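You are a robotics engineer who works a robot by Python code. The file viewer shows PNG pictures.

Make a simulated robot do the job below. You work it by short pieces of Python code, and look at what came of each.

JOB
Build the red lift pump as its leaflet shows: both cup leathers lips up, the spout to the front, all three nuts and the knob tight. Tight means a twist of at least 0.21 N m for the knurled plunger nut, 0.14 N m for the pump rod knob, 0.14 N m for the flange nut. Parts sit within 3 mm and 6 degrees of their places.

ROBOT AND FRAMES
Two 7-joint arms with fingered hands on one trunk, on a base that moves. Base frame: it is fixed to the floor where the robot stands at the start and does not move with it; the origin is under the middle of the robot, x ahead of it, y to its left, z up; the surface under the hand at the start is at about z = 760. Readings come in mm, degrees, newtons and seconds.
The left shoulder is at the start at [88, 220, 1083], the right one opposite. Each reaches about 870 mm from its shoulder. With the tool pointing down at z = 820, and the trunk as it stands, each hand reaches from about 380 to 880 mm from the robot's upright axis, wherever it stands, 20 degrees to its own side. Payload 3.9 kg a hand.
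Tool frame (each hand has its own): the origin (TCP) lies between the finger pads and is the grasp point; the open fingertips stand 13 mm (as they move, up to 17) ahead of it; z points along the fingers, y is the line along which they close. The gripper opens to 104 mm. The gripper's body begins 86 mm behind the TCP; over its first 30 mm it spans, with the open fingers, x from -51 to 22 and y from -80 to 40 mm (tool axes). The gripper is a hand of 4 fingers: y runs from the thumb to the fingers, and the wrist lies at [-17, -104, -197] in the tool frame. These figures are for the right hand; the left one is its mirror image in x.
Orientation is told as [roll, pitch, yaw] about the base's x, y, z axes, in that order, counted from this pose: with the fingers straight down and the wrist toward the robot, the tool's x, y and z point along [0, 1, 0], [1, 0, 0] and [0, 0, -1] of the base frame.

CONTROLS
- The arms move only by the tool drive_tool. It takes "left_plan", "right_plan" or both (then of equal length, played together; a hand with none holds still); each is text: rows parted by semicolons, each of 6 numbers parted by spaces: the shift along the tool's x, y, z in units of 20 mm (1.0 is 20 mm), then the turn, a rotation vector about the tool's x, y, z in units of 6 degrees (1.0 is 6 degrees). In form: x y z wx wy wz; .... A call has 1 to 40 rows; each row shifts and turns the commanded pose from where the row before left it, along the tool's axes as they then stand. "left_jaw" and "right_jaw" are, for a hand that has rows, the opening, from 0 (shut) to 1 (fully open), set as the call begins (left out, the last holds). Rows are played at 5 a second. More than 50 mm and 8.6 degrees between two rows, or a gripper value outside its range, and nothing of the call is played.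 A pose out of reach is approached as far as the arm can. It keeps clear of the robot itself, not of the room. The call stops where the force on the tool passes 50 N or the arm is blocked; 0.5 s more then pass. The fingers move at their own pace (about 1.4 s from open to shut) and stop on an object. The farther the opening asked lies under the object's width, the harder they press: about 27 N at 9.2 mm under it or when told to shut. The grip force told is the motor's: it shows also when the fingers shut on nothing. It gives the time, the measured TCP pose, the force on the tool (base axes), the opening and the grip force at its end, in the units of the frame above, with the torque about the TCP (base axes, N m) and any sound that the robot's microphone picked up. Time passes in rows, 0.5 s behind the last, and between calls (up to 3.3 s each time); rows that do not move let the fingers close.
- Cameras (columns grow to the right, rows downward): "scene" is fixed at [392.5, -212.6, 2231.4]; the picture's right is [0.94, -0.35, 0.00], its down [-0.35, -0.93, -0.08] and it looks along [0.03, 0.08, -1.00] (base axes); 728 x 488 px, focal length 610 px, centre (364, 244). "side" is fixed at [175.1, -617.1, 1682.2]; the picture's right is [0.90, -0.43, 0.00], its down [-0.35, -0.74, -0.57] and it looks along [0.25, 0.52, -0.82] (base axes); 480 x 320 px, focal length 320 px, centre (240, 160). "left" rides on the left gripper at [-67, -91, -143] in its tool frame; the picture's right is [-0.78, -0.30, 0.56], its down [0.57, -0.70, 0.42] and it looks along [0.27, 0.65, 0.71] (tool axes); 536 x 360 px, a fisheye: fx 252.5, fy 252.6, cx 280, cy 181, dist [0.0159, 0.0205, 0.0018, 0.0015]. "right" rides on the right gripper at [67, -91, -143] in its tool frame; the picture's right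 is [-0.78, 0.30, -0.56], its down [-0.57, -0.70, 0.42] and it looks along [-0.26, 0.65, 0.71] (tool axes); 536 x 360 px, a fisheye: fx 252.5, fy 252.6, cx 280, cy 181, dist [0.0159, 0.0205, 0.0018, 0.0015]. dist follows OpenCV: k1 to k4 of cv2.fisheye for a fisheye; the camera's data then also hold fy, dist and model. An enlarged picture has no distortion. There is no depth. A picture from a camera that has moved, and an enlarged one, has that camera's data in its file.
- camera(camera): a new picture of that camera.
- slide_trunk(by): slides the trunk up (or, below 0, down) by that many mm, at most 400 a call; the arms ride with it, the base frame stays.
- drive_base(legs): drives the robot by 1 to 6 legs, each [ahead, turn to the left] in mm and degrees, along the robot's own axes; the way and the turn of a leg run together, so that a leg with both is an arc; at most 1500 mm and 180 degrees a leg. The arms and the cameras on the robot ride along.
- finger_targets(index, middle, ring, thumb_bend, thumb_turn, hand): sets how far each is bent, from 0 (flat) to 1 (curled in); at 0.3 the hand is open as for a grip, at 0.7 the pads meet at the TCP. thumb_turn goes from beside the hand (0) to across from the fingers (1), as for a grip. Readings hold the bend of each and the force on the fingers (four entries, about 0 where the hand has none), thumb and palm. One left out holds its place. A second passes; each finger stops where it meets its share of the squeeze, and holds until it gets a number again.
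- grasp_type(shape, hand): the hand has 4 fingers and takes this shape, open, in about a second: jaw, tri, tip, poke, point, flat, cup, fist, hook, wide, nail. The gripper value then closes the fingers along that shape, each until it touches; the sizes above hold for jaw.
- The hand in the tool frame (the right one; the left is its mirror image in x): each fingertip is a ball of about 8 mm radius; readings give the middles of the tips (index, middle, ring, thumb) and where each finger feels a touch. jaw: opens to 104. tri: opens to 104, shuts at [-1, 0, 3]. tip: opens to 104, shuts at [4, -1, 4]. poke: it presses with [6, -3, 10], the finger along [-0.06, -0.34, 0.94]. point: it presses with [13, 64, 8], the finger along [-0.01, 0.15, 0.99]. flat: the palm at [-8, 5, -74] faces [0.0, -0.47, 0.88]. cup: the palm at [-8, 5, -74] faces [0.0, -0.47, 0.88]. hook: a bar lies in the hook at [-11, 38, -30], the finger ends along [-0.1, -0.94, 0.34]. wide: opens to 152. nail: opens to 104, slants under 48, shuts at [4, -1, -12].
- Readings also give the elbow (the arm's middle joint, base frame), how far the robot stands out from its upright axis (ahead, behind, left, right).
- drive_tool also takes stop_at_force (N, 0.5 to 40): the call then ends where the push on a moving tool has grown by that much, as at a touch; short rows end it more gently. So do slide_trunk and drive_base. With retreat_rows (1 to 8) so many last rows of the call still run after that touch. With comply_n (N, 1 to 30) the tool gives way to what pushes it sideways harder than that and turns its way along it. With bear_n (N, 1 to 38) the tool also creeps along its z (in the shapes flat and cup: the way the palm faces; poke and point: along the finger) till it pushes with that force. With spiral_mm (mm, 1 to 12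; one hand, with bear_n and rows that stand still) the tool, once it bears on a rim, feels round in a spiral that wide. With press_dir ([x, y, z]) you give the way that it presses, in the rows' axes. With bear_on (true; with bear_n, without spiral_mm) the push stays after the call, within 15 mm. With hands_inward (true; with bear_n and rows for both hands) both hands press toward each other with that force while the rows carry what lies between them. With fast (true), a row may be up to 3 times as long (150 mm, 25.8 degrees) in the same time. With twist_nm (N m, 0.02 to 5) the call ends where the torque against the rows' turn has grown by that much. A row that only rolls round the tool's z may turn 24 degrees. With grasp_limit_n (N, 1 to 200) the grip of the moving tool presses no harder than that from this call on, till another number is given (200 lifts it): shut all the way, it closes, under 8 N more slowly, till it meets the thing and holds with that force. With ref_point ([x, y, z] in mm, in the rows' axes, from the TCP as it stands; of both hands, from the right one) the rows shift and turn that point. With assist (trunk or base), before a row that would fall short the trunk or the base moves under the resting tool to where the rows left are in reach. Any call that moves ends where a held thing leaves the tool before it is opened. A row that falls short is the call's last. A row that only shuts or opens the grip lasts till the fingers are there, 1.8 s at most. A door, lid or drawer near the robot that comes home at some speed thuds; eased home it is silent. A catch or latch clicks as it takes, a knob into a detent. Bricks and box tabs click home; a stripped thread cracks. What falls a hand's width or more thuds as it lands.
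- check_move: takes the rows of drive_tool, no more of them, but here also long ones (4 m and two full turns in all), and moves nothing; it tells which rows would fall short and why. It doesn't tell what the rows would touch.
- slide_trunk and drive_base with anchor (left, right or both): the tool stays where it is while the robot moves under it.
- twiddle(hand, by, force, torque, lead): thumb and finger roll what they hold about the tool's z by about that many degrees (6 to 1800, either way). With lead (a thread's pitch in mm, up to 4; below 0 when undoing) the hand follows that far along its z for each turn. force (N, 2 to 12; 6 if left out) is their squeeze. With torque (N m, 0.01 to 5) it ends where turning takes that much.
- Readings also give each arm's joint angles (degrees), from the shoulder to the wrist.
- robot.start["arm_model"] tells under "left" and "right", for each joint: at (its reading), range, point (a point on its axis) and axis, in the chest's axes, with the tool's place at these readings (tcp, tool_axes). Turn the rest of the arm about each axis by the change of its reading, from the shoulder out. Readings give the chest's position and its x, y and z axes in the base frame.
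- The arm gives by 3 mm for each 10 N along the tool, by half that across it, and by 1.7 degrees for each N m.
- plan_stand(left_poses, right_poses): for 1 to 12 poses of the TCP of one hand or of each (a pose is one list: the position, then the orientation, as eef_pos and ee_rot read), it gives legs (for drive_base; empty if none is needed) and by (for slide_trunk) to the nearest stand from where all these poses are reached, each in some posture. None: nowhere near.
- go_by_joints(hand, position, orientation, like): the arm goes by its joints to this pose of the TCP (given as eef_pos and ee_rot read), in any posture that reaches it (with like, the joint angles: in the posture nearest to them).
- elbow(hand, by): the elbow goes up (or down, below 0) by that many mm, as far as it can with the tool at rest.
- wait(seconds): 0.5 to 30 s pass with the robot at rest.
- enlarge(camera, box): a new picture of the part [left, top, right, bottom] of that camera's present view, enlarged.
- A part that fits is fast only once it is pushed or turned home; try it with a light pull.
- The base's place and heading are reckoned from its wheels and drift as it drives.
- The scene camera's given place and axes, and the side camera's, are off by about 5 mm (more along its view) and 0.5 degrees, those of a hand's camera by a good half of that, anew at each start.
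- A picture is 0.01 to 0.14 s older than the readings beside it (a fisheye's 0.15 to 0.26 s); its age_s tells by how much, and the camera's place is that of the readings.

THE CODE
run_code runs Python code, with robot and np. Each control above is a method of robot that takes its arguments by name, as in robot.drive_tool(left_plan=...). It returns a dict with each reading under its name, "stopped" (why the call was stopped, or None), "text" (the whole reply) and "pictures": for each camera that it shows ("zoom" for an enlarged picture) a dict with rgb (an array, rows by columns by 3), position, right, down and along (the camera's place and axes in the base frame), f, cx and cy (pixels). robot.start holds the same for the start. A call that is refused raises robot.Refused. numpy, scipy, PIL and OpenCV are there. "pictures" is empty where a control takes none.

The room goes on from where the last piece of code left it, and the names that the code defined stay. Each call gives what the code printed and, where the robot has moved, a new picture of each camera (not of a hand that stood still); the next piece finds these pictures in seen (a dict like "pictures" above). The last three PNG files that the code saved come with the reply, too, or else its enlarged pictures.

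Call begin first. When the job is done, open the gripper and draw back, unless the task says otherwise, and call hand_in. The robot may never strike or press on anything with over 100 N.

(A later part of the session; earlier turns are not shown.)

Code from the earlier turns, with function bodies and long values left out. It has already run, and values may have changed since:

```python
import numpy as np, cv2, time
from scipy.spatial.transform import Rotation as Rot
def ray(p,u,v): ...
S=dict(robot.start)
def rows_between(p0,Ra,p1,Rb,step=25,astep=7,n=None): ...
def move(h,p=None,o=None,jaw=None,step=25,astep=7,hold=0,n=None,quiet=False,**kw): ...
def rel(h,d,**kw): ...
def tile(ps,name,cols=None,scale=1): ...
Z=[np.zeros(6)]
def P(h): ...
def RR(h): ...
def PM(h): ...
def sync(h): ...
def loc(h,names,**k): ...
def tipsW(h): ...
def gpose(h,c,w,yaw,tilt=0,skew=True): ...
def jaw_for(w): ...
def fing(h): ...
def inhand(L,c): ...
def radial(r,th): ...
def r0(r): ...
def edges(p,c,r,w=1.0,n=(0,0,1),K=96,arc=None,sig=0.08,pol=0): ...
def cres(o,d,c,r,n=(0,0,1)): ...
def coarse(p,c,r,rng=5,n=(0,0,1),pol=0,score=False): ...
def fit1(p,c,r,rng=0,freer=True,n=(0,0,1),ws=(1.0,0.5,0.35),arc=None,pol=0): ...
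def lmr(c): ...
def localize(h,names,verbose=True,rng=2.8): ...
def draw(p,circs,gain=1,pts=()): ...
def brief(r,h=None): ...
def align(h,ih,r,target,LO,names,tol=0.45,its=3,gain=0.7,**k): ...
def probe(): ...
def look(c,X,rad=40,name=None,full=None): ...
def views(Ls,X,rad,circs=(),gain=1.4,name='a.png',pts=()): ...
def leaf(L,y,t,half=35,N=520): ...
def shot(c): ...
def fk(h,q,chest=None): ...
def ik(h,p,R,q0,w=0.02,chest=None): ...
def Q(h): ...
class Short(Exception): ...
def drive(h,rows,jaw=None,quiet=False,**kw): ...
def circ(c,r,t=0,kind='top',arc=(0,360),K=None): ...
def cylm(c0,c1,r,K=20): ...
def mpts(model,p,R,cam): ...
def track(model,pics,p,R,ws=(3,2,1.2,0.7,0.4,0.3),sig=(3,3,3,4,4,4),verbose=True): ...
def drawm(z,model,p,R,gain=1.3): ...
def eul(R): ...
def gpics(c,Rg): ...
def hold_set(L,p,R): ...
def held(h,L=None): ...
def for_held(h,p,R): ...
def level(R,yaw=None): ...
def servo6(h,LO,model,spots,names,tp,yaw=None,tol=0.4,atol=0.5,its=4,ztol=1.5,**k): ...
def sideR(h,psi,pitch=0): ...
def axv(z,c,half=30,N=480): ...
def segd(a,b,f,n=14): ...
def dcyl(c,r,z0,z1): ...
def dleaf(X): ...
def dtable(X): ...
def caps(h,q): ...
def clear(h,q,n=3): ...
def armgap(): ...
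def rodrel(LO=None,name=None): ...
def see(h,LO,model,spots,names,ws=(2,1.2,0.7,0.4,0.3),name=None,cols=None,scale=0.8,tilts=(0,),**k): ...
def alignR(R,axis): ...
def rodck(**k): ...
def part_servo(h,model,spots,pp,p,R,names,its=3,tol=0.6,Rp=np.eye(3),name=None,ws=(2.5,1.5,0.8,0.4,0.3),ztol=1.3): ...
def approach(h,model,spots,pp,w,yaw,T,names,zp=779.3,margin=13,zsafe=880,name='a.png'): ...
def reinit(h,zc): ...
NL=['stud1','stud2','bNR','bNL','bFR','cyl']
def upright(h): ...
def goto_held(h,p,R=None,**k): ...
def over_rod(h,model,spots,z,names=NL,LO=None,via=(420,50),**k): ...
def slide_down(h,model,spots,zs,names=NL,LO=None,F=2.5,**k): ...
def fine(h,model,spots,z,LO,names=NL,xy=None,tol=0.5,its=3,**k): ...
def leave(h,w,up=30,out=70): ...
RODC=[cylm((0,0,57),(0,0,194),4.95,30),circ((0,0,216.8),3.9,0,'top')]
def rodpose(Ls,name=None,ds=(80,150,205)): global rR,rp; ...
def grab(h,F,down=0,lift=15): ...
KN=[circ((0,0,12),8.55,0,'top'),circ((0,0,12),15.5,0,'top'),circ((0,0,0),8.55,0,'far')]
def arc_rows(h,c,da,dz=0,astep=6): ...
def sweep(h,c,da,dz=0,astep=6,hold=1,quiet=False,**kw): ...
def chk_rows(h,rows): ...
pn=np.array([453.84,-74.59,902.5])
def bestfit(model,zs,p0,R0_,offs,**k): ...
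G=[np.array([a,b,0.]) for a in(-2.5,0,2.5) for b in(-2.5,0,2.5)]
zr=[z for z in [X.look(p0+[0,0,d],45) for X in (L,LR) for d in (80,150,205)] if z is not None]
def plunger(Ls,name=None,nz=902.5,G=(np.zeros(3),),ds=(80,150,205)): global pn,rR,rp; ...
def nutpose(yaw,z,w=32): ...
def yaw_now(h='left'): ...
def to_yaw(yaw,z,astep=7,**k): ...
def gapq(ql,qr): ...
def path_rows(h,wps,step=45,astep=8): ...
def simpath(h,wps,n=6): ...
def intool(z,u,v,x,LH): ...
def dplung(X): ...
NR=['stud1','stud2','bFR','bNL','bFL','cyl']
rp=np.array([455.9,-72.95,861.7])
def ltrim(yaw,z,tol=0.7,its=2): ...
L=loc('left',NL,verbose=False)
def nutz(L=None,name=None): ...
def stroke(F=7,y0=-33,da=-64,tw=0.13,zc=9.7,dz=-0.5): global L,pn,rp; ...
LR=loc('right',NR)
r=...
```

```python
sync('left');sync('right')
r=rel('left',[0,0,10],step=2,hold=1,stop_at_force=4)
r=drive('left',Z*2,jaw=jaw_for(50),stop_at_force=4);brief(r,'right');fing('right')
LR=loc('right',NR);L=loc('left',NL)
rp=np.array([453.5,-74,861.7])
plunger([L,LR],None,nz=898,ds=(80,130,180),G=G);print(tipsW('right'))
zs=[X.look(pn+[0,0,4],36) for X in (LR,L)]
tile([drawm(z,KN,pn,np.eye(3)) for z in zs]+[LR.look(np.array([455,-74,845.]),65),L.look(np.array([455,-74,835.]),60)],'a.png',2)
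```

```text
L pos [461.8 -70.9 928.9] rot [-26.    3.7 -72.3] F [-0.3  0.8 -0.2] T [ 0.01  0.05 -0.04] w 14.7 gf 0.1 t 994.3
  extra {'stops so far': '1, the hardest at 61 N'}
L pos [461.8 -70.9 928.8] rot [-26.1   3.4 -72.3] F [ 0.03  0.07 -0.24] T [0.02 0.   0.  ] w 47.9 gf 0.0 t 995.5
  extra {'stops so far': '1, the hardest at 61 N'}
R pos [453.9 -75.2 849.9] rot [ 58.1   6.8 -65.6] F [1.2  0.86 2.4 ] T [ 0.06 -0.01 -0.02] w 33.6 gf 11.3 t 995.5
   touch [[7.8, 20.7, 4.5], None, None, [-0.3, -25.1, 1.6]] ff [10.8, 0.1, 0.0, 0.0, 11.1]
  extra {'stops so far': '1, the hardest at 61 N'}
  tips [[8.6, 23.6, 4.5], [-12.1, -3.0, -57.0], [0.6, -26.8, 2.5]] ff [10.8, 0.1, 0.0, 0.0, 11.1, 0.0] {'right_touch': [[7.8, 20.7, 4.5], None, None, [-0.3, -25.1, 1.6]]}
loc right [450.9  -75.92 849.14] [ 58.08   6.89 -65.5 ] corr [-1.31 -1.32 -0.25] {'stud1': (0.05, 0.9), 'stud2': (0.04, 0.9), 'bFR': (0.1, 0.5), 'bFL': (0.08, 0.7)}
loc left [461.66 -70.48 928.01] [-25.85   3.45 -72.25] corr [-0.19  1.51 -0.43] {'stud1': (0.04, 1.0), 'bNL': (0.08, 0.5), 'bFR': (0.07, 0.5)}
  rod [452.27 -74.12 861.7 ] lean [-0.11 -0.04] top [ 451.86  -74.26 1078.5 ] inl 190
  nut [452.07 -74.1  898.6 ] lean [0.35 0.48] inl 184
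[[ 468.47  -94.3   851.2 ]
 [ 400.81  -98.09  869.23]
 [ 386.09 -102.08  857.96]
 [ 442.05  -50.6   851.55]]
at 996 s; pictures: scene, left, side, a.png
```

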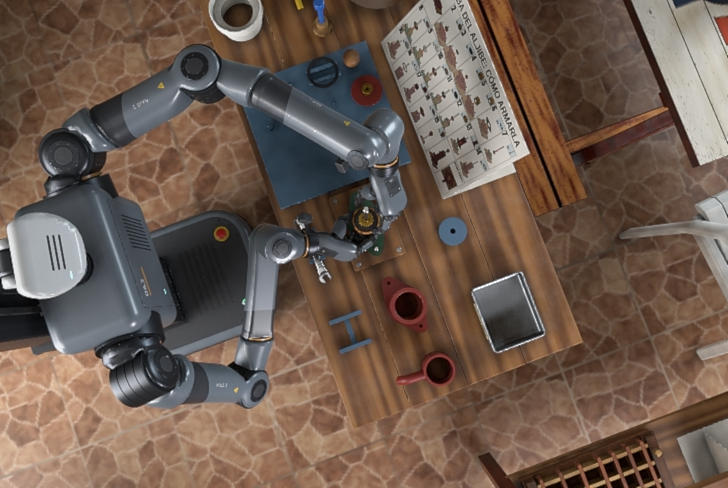

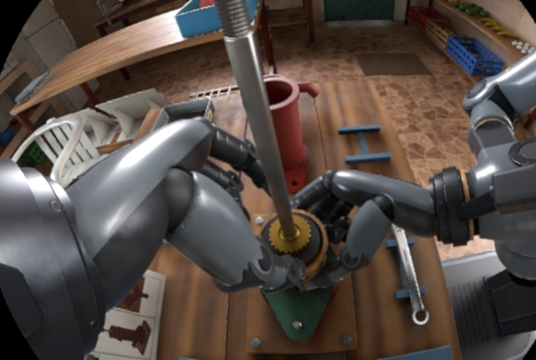

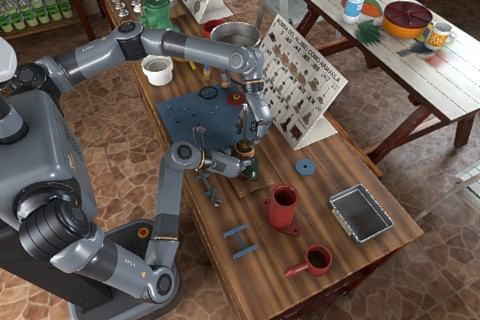

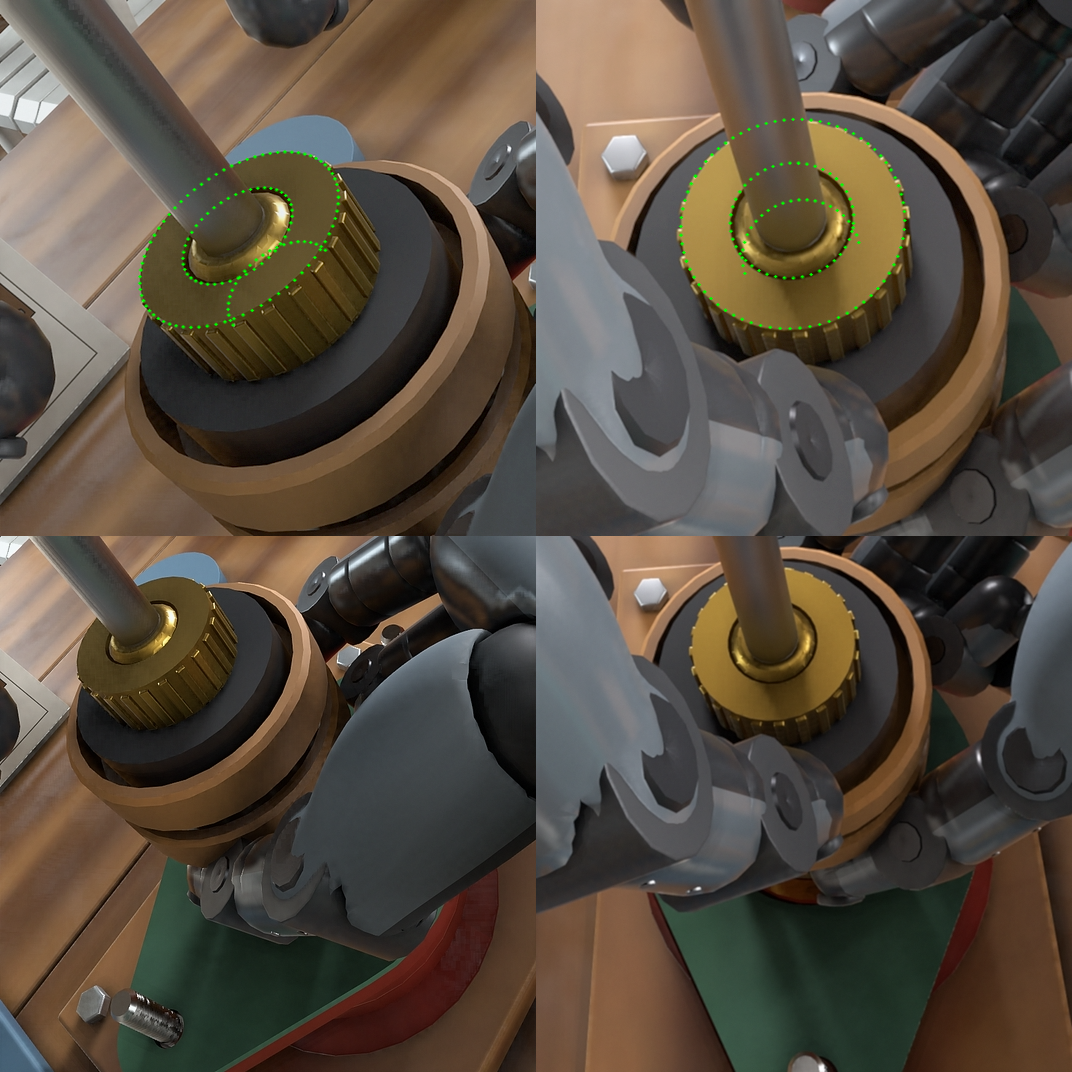

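```python
r=drive('right',Z*2,jaw=jaw_for(60),stop_at_force=6)
LR=loc('right',NR,verbose=False);L=loc('left',NL,verbose=False);plunger([L,LR],None,nz=898,ds=(80,130,180))
pg,Rg=gpose('right',[rp[0],rp[1],851.5],48,-60,58)
for i in range(3):
    e=pg-LR.p;m=np.linalg.norm(e);print(e,LR.n)
    if m<0.8: break
    move('right',LR.p+e*max(0.5,(m-0.4)/m),Rg,step=1.5,hold=2,stop_at_force=2,quiet=True);LR=loc('right',NR,verbose=False)
r=drive('right',Z*3,jaw=0.0,grasp_limit_n=6,quiet=True)
r=drive('right',Z*5,jaw=0.0,grasp_limit_n=11);fing('right')
e=np.r_[np.array([455.06,-74])-rp[:2],0]
r=rel('right',e,step=0.7,hold=3,stop_at_force=6)
LR=loc('right',NR,verbose=False);L=loc('left',NL,verbose=False);plunger([L,LR],'a.png',nz=898,ds=(80,130,180),G=[np.zeros(3),e]);print(tipsW('right'))
```

```text
R pos [452.8 -74.9 848.4] rot [ 58.1   6.7 -65.5] F [0.3  0.35 0.86] T [0.03 0.   0.  ] w 61.6 gf 0.0 t 997.6
  extra {'stops so far': '1, the hardest at 61 N'}
  rod [452.35 -74.12 861.7 ] lean [-0.08 -0.06] top [ 452.06  -74.34 1078.5 ] inl 188
  nut [452.08 -74.09 898.59] lean [0.49 0.95] inl 158
[-3.41 -0.62  0.59] ['stud1', 'bFR', 'bFL']
[-0.57 -0.16 -0.28] ['stud1', 'stud2', 'bFR', 'bFL']
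R pos [450.3 -77.5 850.1] rot [ 57.6   7.1 -66. ] F [ 1.32 -0.81 -0.01] T [0.   0.04 0.  ] w 37.3 gf 10.6 t 1002.9
   touch [[8.1, 22.1, 4.1], None, None, [0.1, -24.9, 1.0]] ff [11.3, 0.0, 0.0, 0.0, 10.1]
  extra {'stops so far': '1, the hardest at 61 N'}
  tips [[9.3, 25.2, 4.2], [-10.7, -1.7, -57.8], [0.7, -30.5, 3.4]] ff [11.3, 0.0, 0.0, 0.0, 10.1, 0.1] {'right_touch': [[8.1, 22.1, 4.1], None, None, [0.1, -24.9, 1.0]]}
R pos [450.7 -75.8 850.6] rot [ 57.8   7.3 -65.9] F [-1.68  0.14  0.14] T [0.03 0.01 0.05] w 37.3 gf 11.1 t 1004.5
   touch [[7.0, 20.4, 4.7], None, None, [-0.6, -25.7, 0.7]] ff [10.2, 0.0, 0.1, 0.0, 11.5]
  extra {'stops so far': '1, the hardest at 61 N'}
  rod [452.89 -73.85 861.7 ] lean [-0.06 -0.03] top [ 452.67  -73.97 1078.5 ] inl 193
  nut [452.78 -73.85 898.51] lean [0.26 0.18] inl 199
[[ 467.52  -95.87  852.04]
 [ 400.16 -100.17  871.29]
 [ 384.36 -102.13  858.32]
 [ 439.67  -48.69  851.15]]
at 1005 s; pictures: scene, right, side, a.png
```

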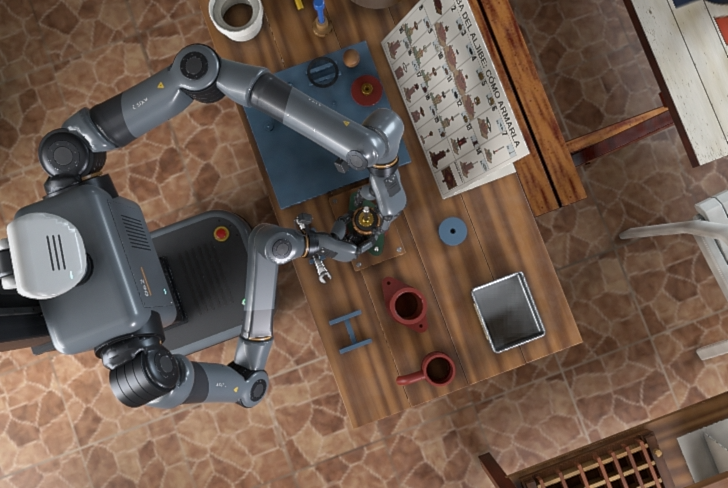

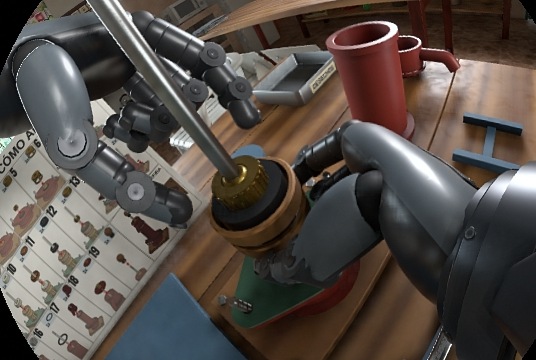

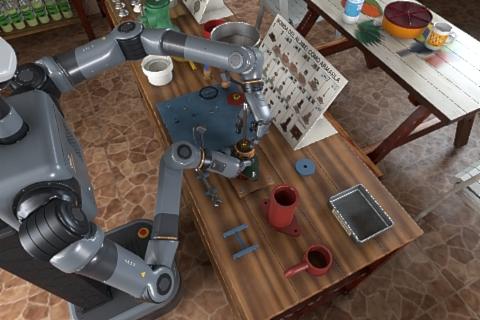

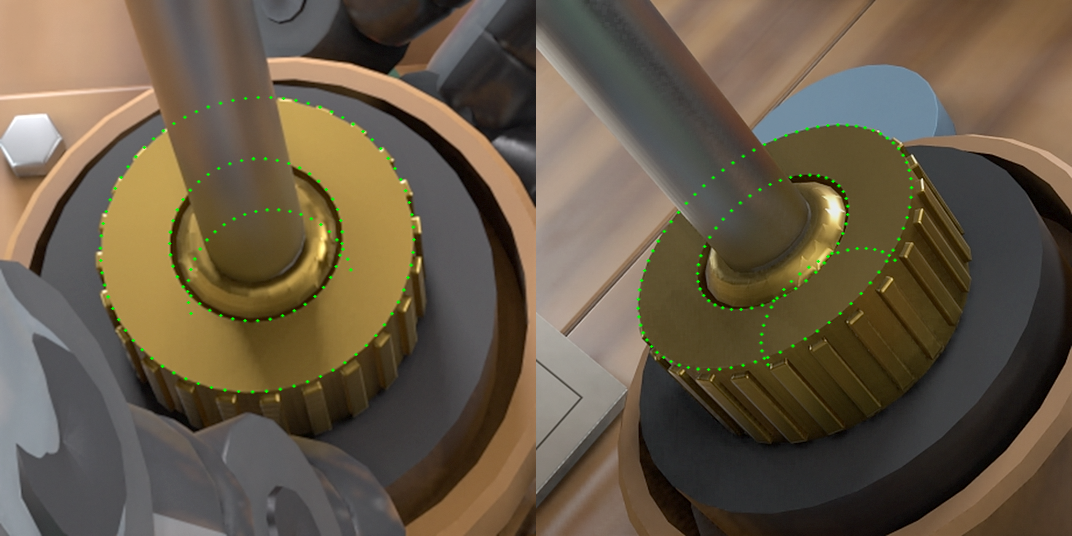

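```python
r=rel('right',[2.2,0,0],step=0.7,hold=3,stop_at_force=6)
LR=loc('right',NR,verbose=False);L=loc('left',NL,verbose=False);plunger([L,LR],None,nz=898.5,ds=(80,130,180),G=[np.zeros(3),np.array([2,0,0.])])
r=to_yaw(-45,915,astep=4,stop_at_force=3,quiet=True)
L=ltrim(-45,914)
drive('left',Z*1,jaw=jaw_for(39),quiet=True,stop_at_force=4)
r=rel('left',[0,0,-10],step=0.6,stop_at_force=1.5,hold=2);fing('left')
L=loc('left',NL);print(tipsW('left')[[0,3]])
tile([LR.look(pn+[0,0,6],36),L.look(pn+[0,0,6],36)],'a.png')
```

```text
R pos [452.8 -75.4 850.6] rot [ 57.8   7.3 -65.9] F [-1.67  0.37 -0.12] T [ 0.05 -0.01  0.01] w 37.3 gf 10.8 t 1006.6
   touch [[8.5, 20.8, 4.0], None, None, [0.2, -26.3, 0.3]] ff [10.3, 0.0, 0.1, 0.0, 11.6]
  extra {'stops so far': '1, the hardest at 61 N'}
  rod [454.84 -73.8  861.7 ] lean [-0.07 -0.04] top [ 454.56  -73.96 1078.5 ] inl 199
  nut [454.62 -73.76 898.6 ] lean [0.42 0.43] inl 192
  trim [-0.8  -0.44 -0.62] ['stud1', 'bNL', 'bFR']
L pos [457.6 -67.9 906.7] rot [-26.    3.6 -33.9] F [ 0.2  -0.17  1.24] T [-0.06  0.    0.  ] w 38.1 gf 0.1 t 1017.1
  extra {'stops so far': '1, the hardest at 61 N'}
  tips [[-9.4, 25.7, 4.1], [10.6, -3.0, -45.9], [-0.2, -28.1, 2.5]] ff [0.1, 0.0, 0.1, 0.0, 0.0, 0.0] {'left_touch': [[-8.5, 17.0, 13.6], None, None, None]}
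loc left [458.99 -67.97 906.04] [-26.07   3.6  -33.82] corr [ 0.16  0.96 -1.41] {'stud1': (0.08, 1.0), 'bNL': (0.11, 0.6), 'bFR': (0.06, 0.6)}
[[474.62 -90.77 904.88]
 [434.86 -53.35 905.65]]
at 1018 s; pictures: scene, left, side, a.png
```

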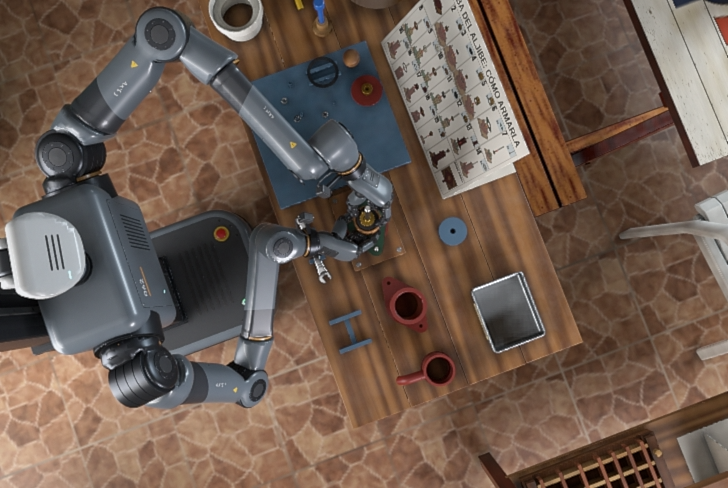

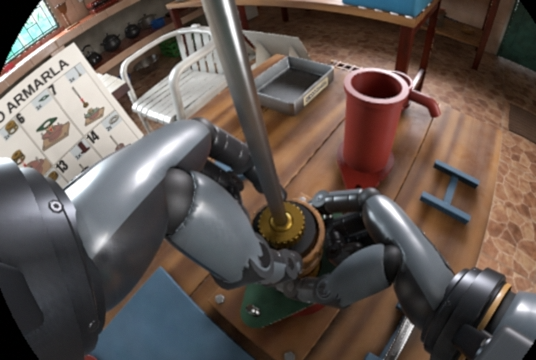

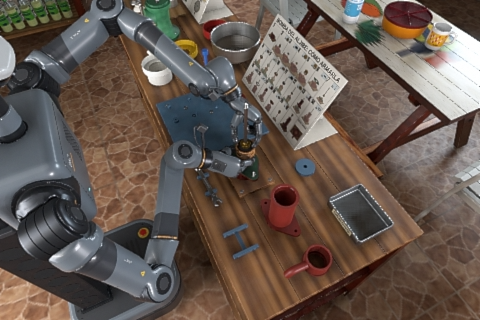

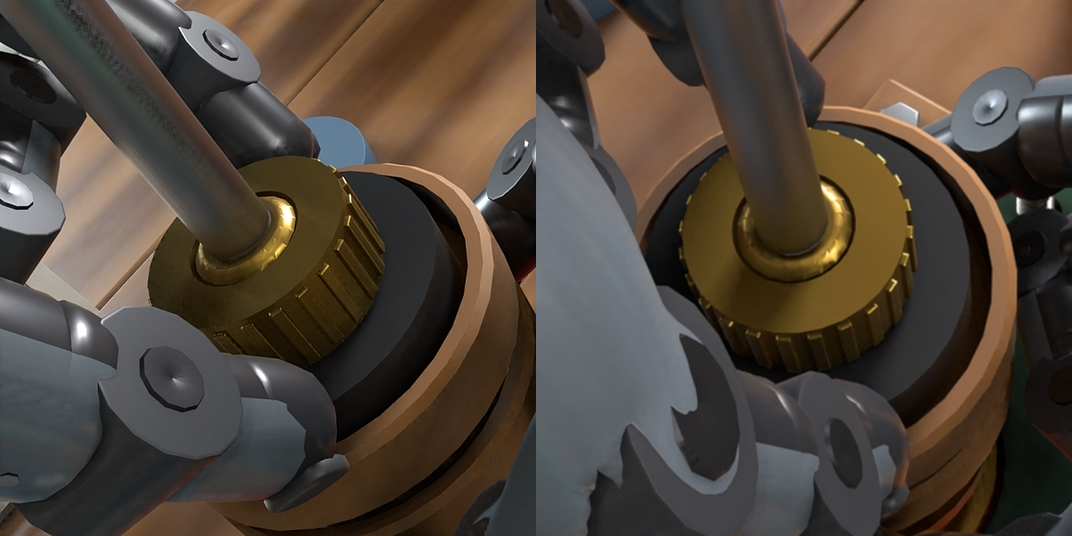

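```python
rel('left',[-0.2,-1.3,0.6],step=1,hold=1,quiet=True)
def twist(F,da,tw,astep=3,dz=0):
    r=drive('left',Z*4,jaw=0.0,grasp_limit_n=F,quiet=True,stop_at_force=12)
    print('  grip',r['left_finger forces'][0],r['left_finger forces'][4],'w',r['left_gripper_width'],'F',r['left_contact_force'],'T',r['left_torque'],S['left_touch'])
    if r['stopped']: return r
    r=sweep('left',rp,da,dz=dz,astep=astep,hold=4,twist_nm=tw,quiet=True)
    print('  T',r['left_torque'],'F',r['left_contact_force'],'ff',r['left_finger forces'][0],r['left_finger forces'][4],'w',r['left_gripper_width'],'| R T',r['right_torque'],r['right_contact_force'],r['right_finger forces'][0],'yaw %.0f'%yaw_now(),S['left_touch'])
    return r
r=twist(8,-50,0.14)
tile([LR.look(pn+[0,0,6],36)],'a.png')
```

```text
grip 0.1 0.0 w 8.2 F [2.1, 1.0, 5.2] T [-0.02, 0.03, 0.05] [[-8.5, 17.0, 13.6], None, None, None]
  T [0.08, 0.48, 0.16] F [-11.1, 7.0, 15.0] ff 3.5 0.0 w 1.4 | R T [0.17, 0.05, -0.09] [1.5, -6.7, 0.0] 14.0 yaw -95 [[-2.4, 6.2, -25.9], [4.8, 4.8, -33.1], None, None]
at 1025 s; pictures: scene, right, left, side, a.png
```

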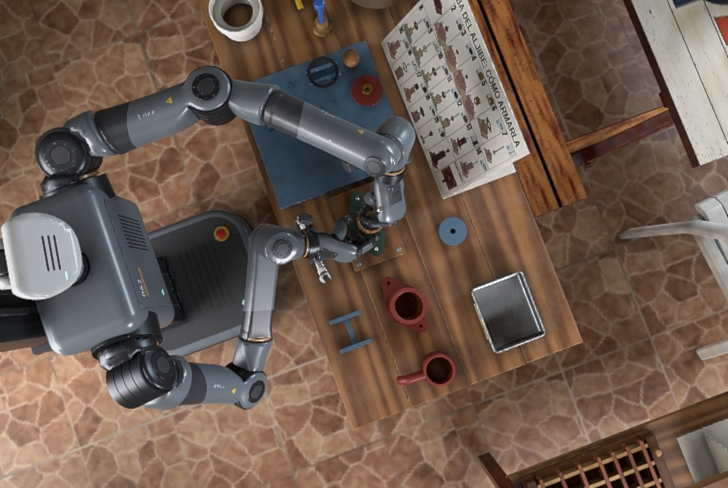

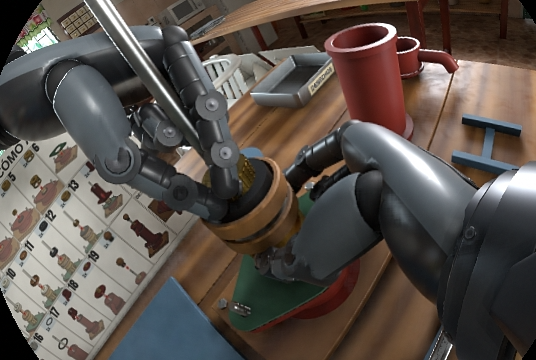

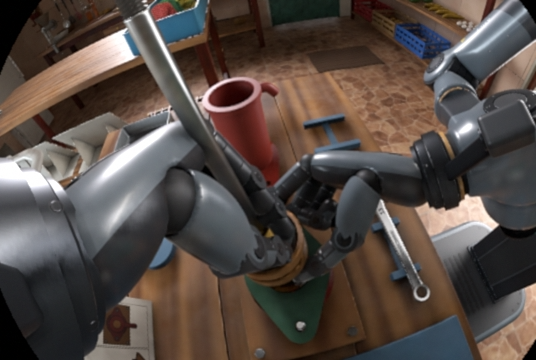

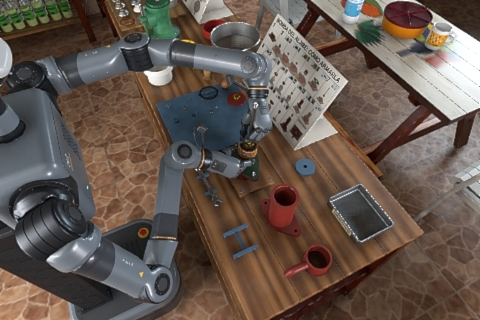

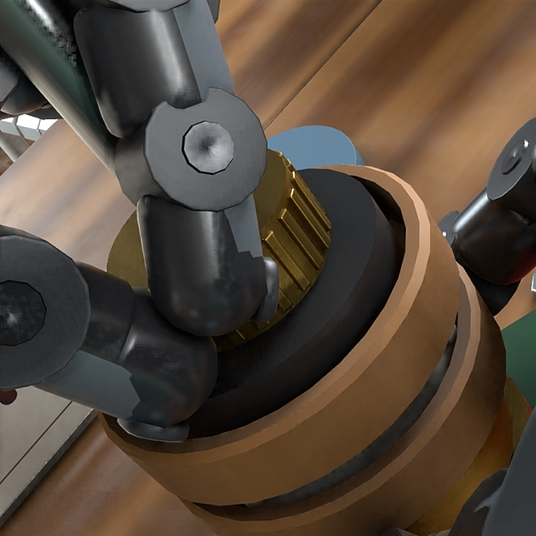

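```python
brief(S|{'text':'','stopped':None,'pictures':{}}) if False else None
print(S['left_fingertips'],S['left_finger forces'],S['left_bend'],S['right_touch'],S['right_finger forces'],S['right_fingertips'])
LR=loc('right',NR);L=loc('left',NL)
print(tipsW('left'))
sd=shot('side');sc=shot('scene')
ims=[LR.look(np.array([458,-74,930.]),90),L.look(np.array([458,-74,900.]),80),LR.look(np.array([458,-74,840.]),60),L.look(np.array([458,-74,835.]),60)]
tile(ims,'a.png',2)
tile([look('side',np.array([458,-74,930.]),160,full=sd),look('scene',np.array([458,-74,930.]),130,full=sc)],'b.png')
best=None
for a in (0,4,8,12):
  for dx in (0,4,8):
    R1=Rot.from_euler('y',a,degrees=True).as_matrix();p0=np.array([455+dx,-74,861.7])
    if a==0 and dx==0: zr=[z for z in [X.look(np.array([470,-74,861.7+d]),60) for X in (L,LR) for d in (110,170)] if z is not None]
    p1,R1=track(RODC,zr,p0,R1,sig=(4,4,0.05,3,3,0.01),verbose=False,ws=(4,3,2,1.2,0.7,0.4))
    if best is None or LASTINL>best[0]: best=(LASTINL,p1,R1)
n,p1,R1=best;print(n,p1,R1[:2,2]*57.3,p1+R1@[0,0,216.8]);tile([drawm(z,RODC,p1,R1) for z in zr],'c.png',None,0.6)
```

```text
[[-5.7, -6.5, 0.1], [10.7, -2.2, -58.3], [29.6, -4.5, -65.0], [4.7, -17.2, 2.6]] [3.5, 9.2, 0.0, 0.1, 0.0, 2.2] [0.74, 1.0, 1.0, 0.67, 1.0] [[8.7, 22.5, 4.3], None, None, [-0.2, -22.5, 3.7]] [14.0, 0.0, 0.1, 0.0, 7.5, 0.1] [[9.4, 24.9, 4.6], [-10.7, -1.7, -57.8], [-30.2, -4.7, -63.5], [0.6, -26.9, 3.1]]
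loc right [450.56 -79.63 851.06] [ 57.82   7.28 -66.44] corr [-1.86 -1.47 -1.05] {'stud1': (0.04, 0.9), 'stud2': (0.08, 0.7), 'bFR': (0.06, 0.5), 'bFL': (0.08, 0.7)}
loc left [454.5  -73.58 913.67] [-26.56   3.62 -83.89] corr [ 0.69 -0.07 -0.71] {'stud1': (0.04, 1.0), 'bNL': (0.08, 0.5)}
[[448.71 -67.83 916.54]
 [490.02 -70.57 961.08]
 [509.55 -66.01 958.77]
 [455.67 -55.91 910.34]]
72 [458.56 -73.75 861.67] [-0.69 -1.1 ] [ 455.97  -77.92 1078.41]
at 1026 s; pictures: scene, side, a.png, b.png, c.png
```

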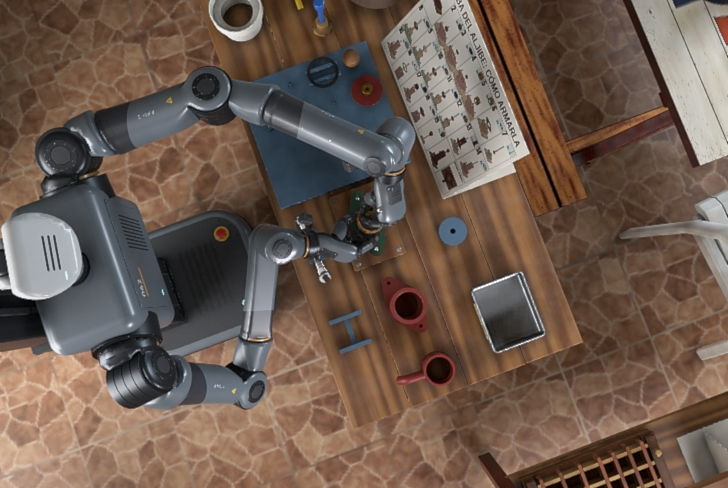

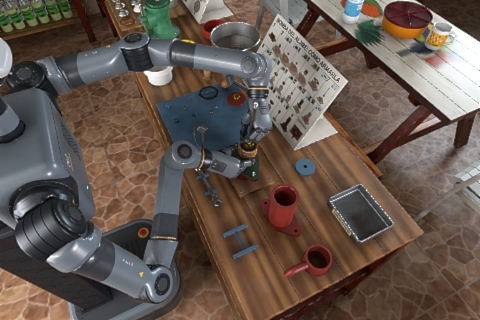

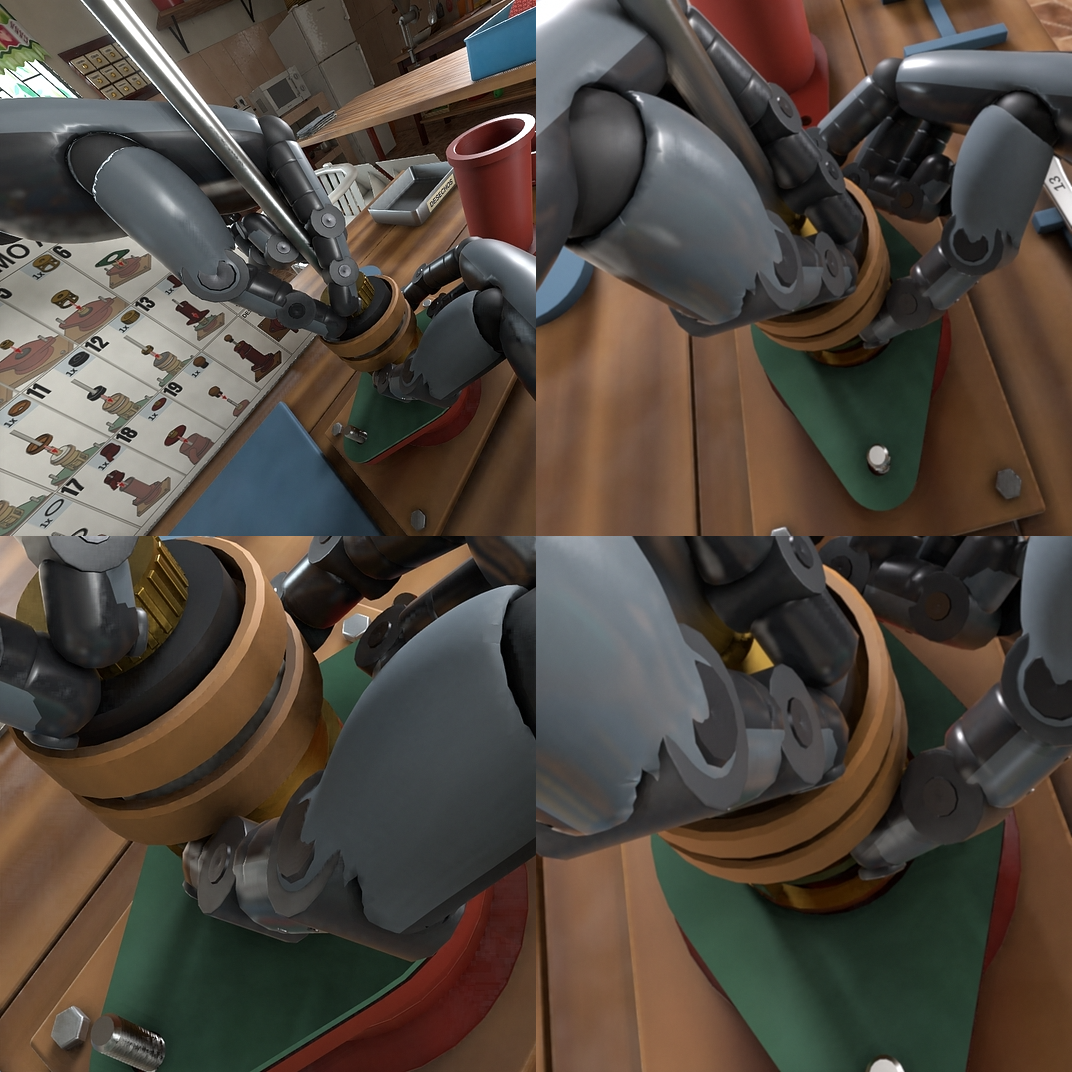

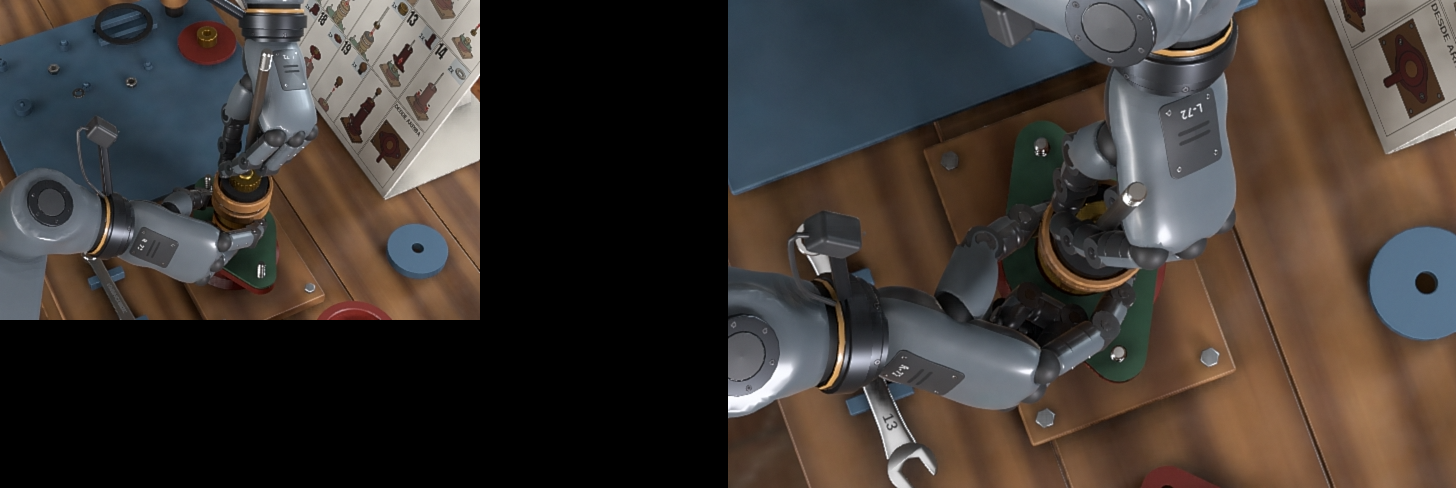

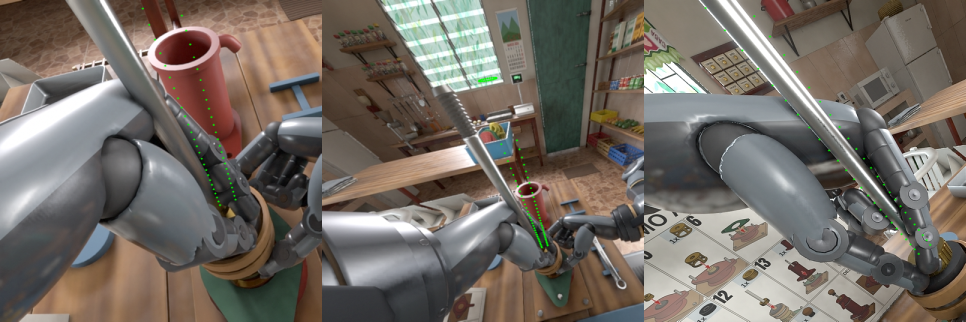

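```python
sync('left')
for i in range(10):
    F=np.array(S['left_contact_force']);m=np.linalg.norm(F)
    if m<2.0: break
    r=drive('left',rows_between(P('left'),RR('left'),P('left')+F/m*min(2.5,0.8+m*0.2),RR('left'),n=2)+Z*2,quiet=True)
    print(PM('left'),r['left_contact_force'],r['left_torque'],r['left_finger forces'],r['left_gripper_width'],'| R',r['right_contact_force'],r['right_finger forces'][0],r['right_finger forces'][4])
LR=loc('right',NR);L=loc('left',NL);print(S['left_fingertips'],S['left_touch'])
tile([LR.look(np.array([458,-74,915.]),55),L.look(np.array([458,-74,900.]),70)],'a.png',2)
```

```text
[454.1 -72.6 914.7] [-9.4, 6.3, 11.4] [0.06, 0.38, 0.1] [3.5, 8.4, 0.0, 0.0, 0.0, 1.8] 1.4 | R [0.0, -5.9, 1.0] 13.7 8.0
[453.2 -72.6 915.1] [-6.6, 6.4, 6.9] [0.06, 0.29, 0.08] [3.2, 7.5, 0.0, 0.0, 0.1, 1.0] 1.4 | R [-1.3, -5.7, 0.5] 13.0 8.2
[451.9 -71.  914.5] [-5.2, 4.5, 6.2] [0.05, 0.21, 0.03] [4.0, 6.9, 0.0, 0.0, 0.0, 0.5] 0.7 | R [-1.4, -5.2, 1.2] 12.3 8.6
[451.6 -69.9 916.2] [-4.1, 3.5, 2.1] [0.11, 0.23, 0.01] [3.9, 6.7, 0.1, 0.1, 0.0, 0.1] 0.6 | R [-2.0, -4.9, 0.3] 11.8 9.3
[451.6 -68.5 915.4] [-0.8, 2.9, -0.1] [0.05, 0.15, 0.01] [3.6, 5.7, 0.0, 0.0, 0.0, 0.0] 0.5 | R [-1.7, -5.8, 0.9] 12.6 9.2
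[450.7 -68.  915.9] [-2.0, 2.3, 0.6] [0.16, 0.16, -0.01] [4.8, 5.8, 0.0, 0.0, 0.0, 0.1] 0.0 | R [-2.3, -5.6, 0.7] 12.8 9.0
[450.2 -66.4 914.7] [-2.0, 2.1, 1.8] [0.14, 0.17, 0.04] [4.5, 6.1, 0.0, 0.1, 0.1, 0.0] 0.1 | R [-2.6, -5.0, 0.8] 12.8 9.2
[449.7 -66.  915.6] [-0.1, 1.9, -2.0] [0.15, 0.22, 0.0] [4.5, 7.2, 0.0, 0.0, 0.1, 0.0] 0.0 | R [-3.9, -5.5, 0.6] 13.0 9.9
[449.7 -66.  915.8] [-2.2, 0.8, -0.1] [0.14, 0.2, 0.02] [4.2, 7.0, 0.0, 0.1, 0.1, 0.1] 0.1 | R [-3.0, -4.9, 1.0] 12.9 9.9
[448.  -65.3 916.1] [-1.8, -0.4, 2.6] [0.12, 0.21, -0.01] [5.3, 8.8, 0.1, 0.0, 0.0, 0.1] 0.0 | R [-4.1, -4.9, 0.1] 12.9 9.9
loc right [450.24 -78.93 849.78] [ 57.81   6.74 -65.95] corr [-0.72 -0.67  0.32] {'stud1': (0.05, 0.8), 'stud2': (0.05, 0.8), 'bFR': (0.09, 0.6), 'bFL': (0.08, 0.7)}
loc left [448.42 -65.47 914.74] [-25.89   3.81 -83.94] corr [-0.24 -1.33 -0.57] {'stud1': (0.04, 1.0), 'bNL': (0.07, 0.5)}
[[-7.3, -1.1, 2.5], [11.1, -2.3, -56.9], [29.8, -3.5, -63.8], [3.5, -13.2, 3.6]] [[-2.8, 7.8, -27.5], [4.3, 4.9, -33.0], None, None]
at 1036 s; pictures: scene, left, side, a.png
```

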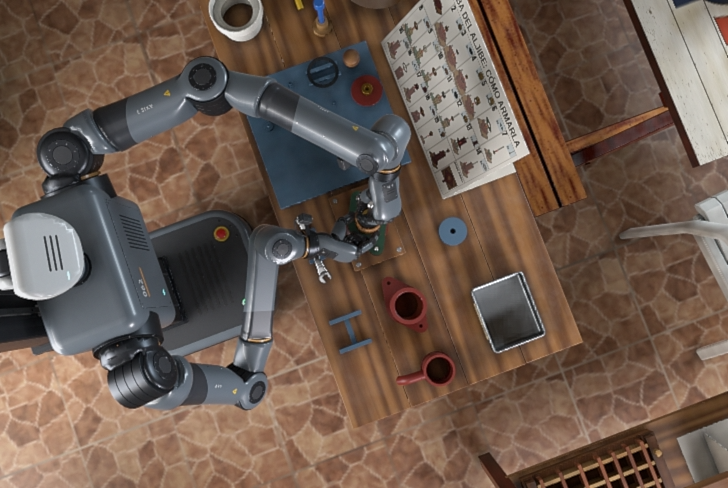

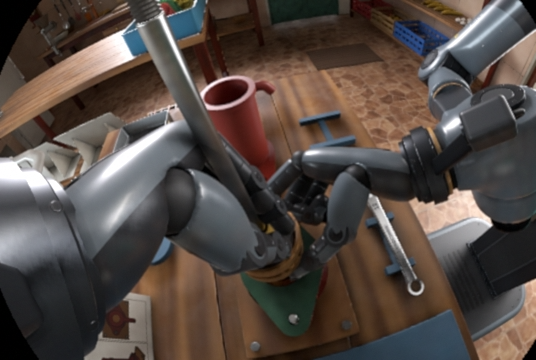

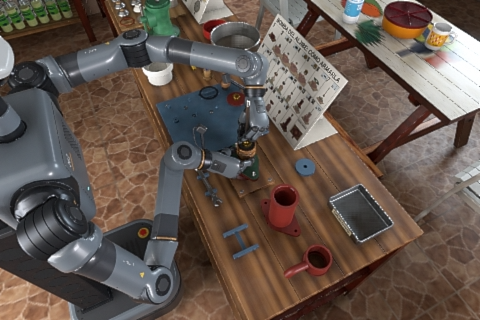

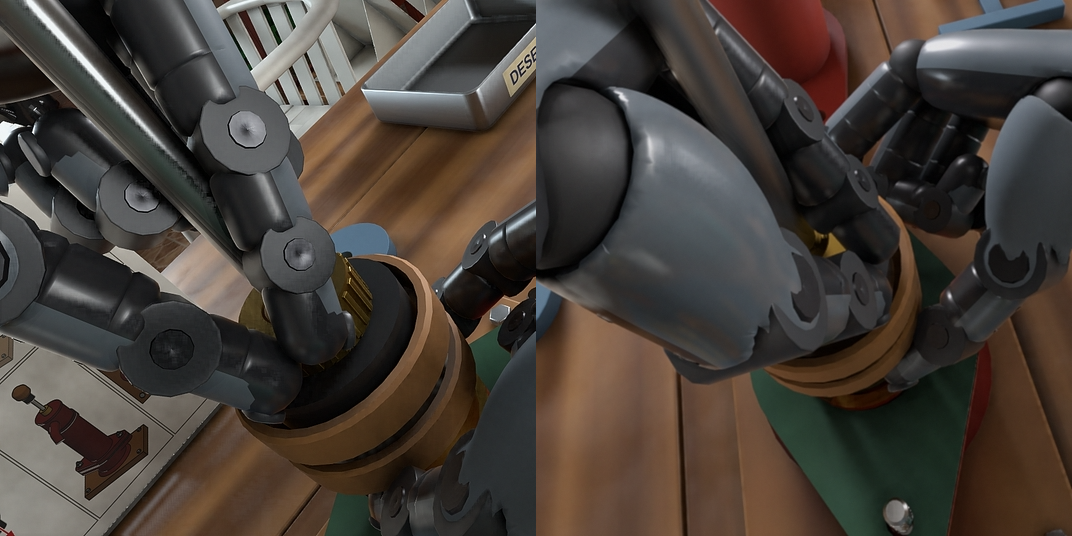

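```python
zr=[z for z in [X.look(np.array([475,-70,861.7+d]),70) for X in (L,LR) for d in (120,185)] if z is not None]
res=[]
for ax in (0,3,6):
  for ay in (3,6,9,12):
    R1=Rot.from_euler('xy',[-ax,ay],degrees=True).as_matrix();p0=np.array([457,-73,861.7])
    p1,R1=track(RODC,zr,p0,R1,sig=(4,4,0.05,3,3,0.01),verbose=False,ws=(6,4,2,1.2,0.7,0.4));res.append((LASTINL,p1,R1))
n,p1,R1=max(res,key=lambda x:x[0]);print(n,p1,R1[:2,2]*57.3,'top',p1+R1@[0,0,216.8],'foot',p1-R1@[0,0,18],'nut',p1+R1@[0,0,45]);tile([drawm(z,RODC,p1,R1) for z in zr],'a.png',None,0.7)
print(tipsW('left'),tipsW('right'))
```

```text
107 [448.41 -69.79 861.7 ] [13.31 -1.24] top [ 498.77  -74.49 1072.51] foot [444.23 -69.4  844.2 ] nut [458.86 -70.77 905.46]
[[440.69 -65.25 915.75]
 [483.14 -62.57 961.13]
 [502.73 -59.15 959.26]
 [448.56 -51.89 910.86]] [[ 467.6   -97.72  852.07]
 [ 400.72 -101.97  871.56]
 [ 384.97 -104.01  858.54]
 [ 440.45  -51.65  850.62]]
at 1036 s; pictures: a.png
```

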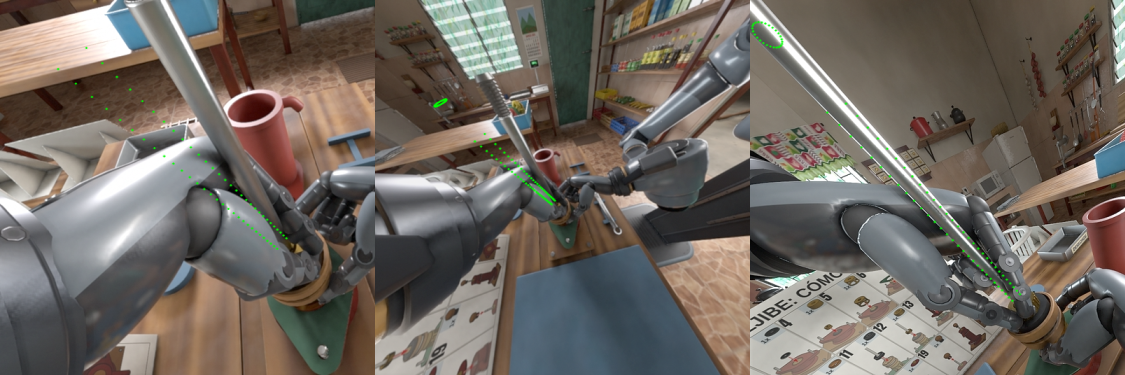

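```python
def pl(z,a,b):
    o,d1=ray(z,*a);_,d2=ray(z,*b);n=np.cross(d1,d2);n/=np.linalg.norm(n);return n,n@o
s=1/0.7
n1,c1=pl(zr[0],(155*s,20*s),(258*s,200*s));n2,c2=pl(zr[2],(22*s,30*s),(235*s,255*s))
def at(z): return np.linalg.solve(np.array([n1,n2,[0,0,1]]),[c1,c2,z])
a=at(1070)-at(861.7);a/=np.linalg.norm(a);R1=alignR(np.eye(3),a);print(at(861.7),a[:2]*57.3)
p1,R1=track(RODC,zr,at(861.7)+[0,0,2],R1,sig=(3,3,1,2,2,0.01),ws=(2,1.2,0.7,0.4))
print(p1,R1[:2,2]*57.3,'top',p1+R1@[0,0,216.8],'foot',p1-R1@[0,0,18],'nut',p1+R1@[0,0,45]);tile([drawm(z,RODC,p1,R1) for z in zr],'a.png',None,0.7)
```

```text
[462.59 -81.47 861.7 ] [0.66 3.49]
  track [461.67 -84.02 864.36] rot [-4.85  0.65 -0.04] inl 89/258
[461.67 -84.02 864.36] [0.65 4.84] top [ 464.13  -65.71 1080.37] foot [461.46 -85.54 846.43] nut [462.18 -80.22 909.2 ]
at 1036 s; pictures: a.png
```

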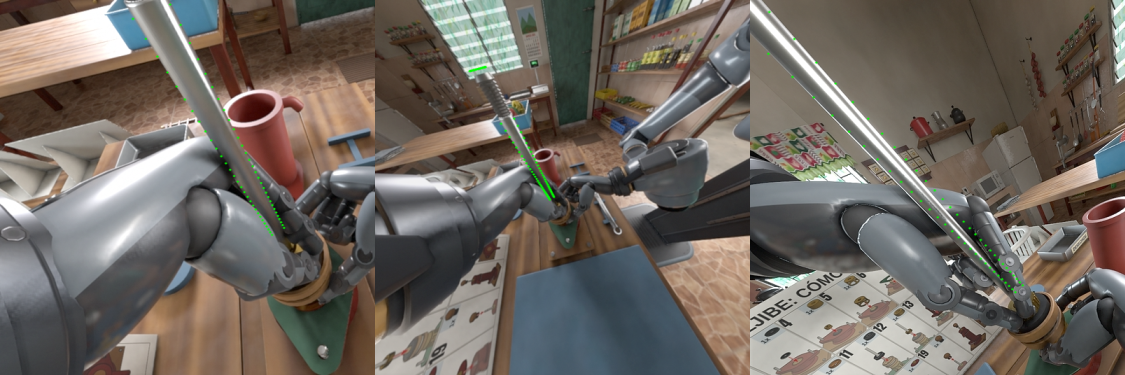

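```python
print(S['right_touch'],S['right_finger forces'])
for w,dz in ((12,2),(24,3),(36,2),(52,0)):
    r=drive('left',rows_between(P('left'),RR('left'),P('left')+[0,0,dz],RR('left'),n=2)+Z*2,jaw=jaw_for(w),quiet=True,stop_at_force=15)
    print(w,PM('left'),r['left_contact_force'],r['left_torque'],r['left_finger forces'],r['left_gripper_width'],'| R',r['right_contact_force'],r['right_torque'],r['right_finger forces'][0],r['right_finger forces'][4])
    if r['stopped']: break
LR=loc('right',NR);L=loc('left',NL);print(S['left_fingertips'],S['right_touch'])
rp=np.array([455,-74,861.7]);plunger([L,LR],None,nz=898.5,ds=(80,130,180),G=G)
tile([LR.look(np.array([458,-74,895.]),55),L.look(np.array([458,-74,880.]),70)],'a.png',2)
```

```text
[[8.8, 20.2, 3.9], None, None, [0.3, -25.6, 2.8]] [12.9, 0.1, 0.1, 0.0, 10.0, 0.1]
12 [448.  -65.4 919.6] [0.9, -0.5, 4.3] [-0.06, 0.04, 0.02] [0.0, 2.0, 0.0, 0.0, 0.1, 0.0] 12.1 | R [-6.2, -4.7, 0.5] [-0.07, -0.03, 0.02] 12.9 11.8
24 [449.4 -66.4 920.4] [1.6, 0.5, 0.1] [0.03, 0.05, 0.02] [0.0, 1.5, 0.1, 0.0, 0.1, 0.0] 24.7 | R [-6.6, -4.9, -0.3] [-0.14, -0.1, -0.01] 13.2 10.4
36 [448.  -65.3 922.2] [1.2, 0.1, -0.4] [0.0, 0.04, 0.01] [0.0, 1.7, 0.1, 0.0, 0.0, 0.0] 36.3 | R [-6.9, -3.8, -0.2] [-0.11, -0.15, -0.01] 13.1 9.9
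52 [448.  -65.3 922.2] [2.4, -0.1, 0.1] [0.0, 0.02, 0.02] [0.0, 1.8, 0.0, 0.0, 0.0, 0.0] 52.6 | R [-6.8, -4.4, 0.7] [-0.14, -0.16, 0.01] 13.0 10.0
loc right [449.96 -78.92 848.85] [ 57.81   6.84 -65.9 ] corr [-0.48 -0.8  -0.01] {'stud1': (0.08, 0.9), 'stud2': (0.11, 0.9), 'bFR': (0.12, 0.6), 'bFL': (0.09, 0.7), 'cyl': (0.22, 0.4)}
loc left [449.03 -65.31 924.32] [-25.89   3.62 -83.74] corr [-0.32 -0.08  1.09] {'stud1': (0.07, 1.0), 'bNL': (0.12, 0.6)}
[[-11.1, 33.2, 3.9], [10.6, -3.2, -45.9], [30.3, -7.0, -53.7], [-0.3, -35.0, 3.9]] [[9.1, 21.2, 4.2], None, None, [-0.8, -26.5, 3.1]]
  rod [458.22 -72.03 861.73] lean [0.4  0.01] top [ 459.71  -71.98 1078.53] inl 209
  nut [458.27 -72.02 898.62] lean [ 1.02 -0.04] inl 156
at 1042 s; pictures: scene, left, side, a.png
```

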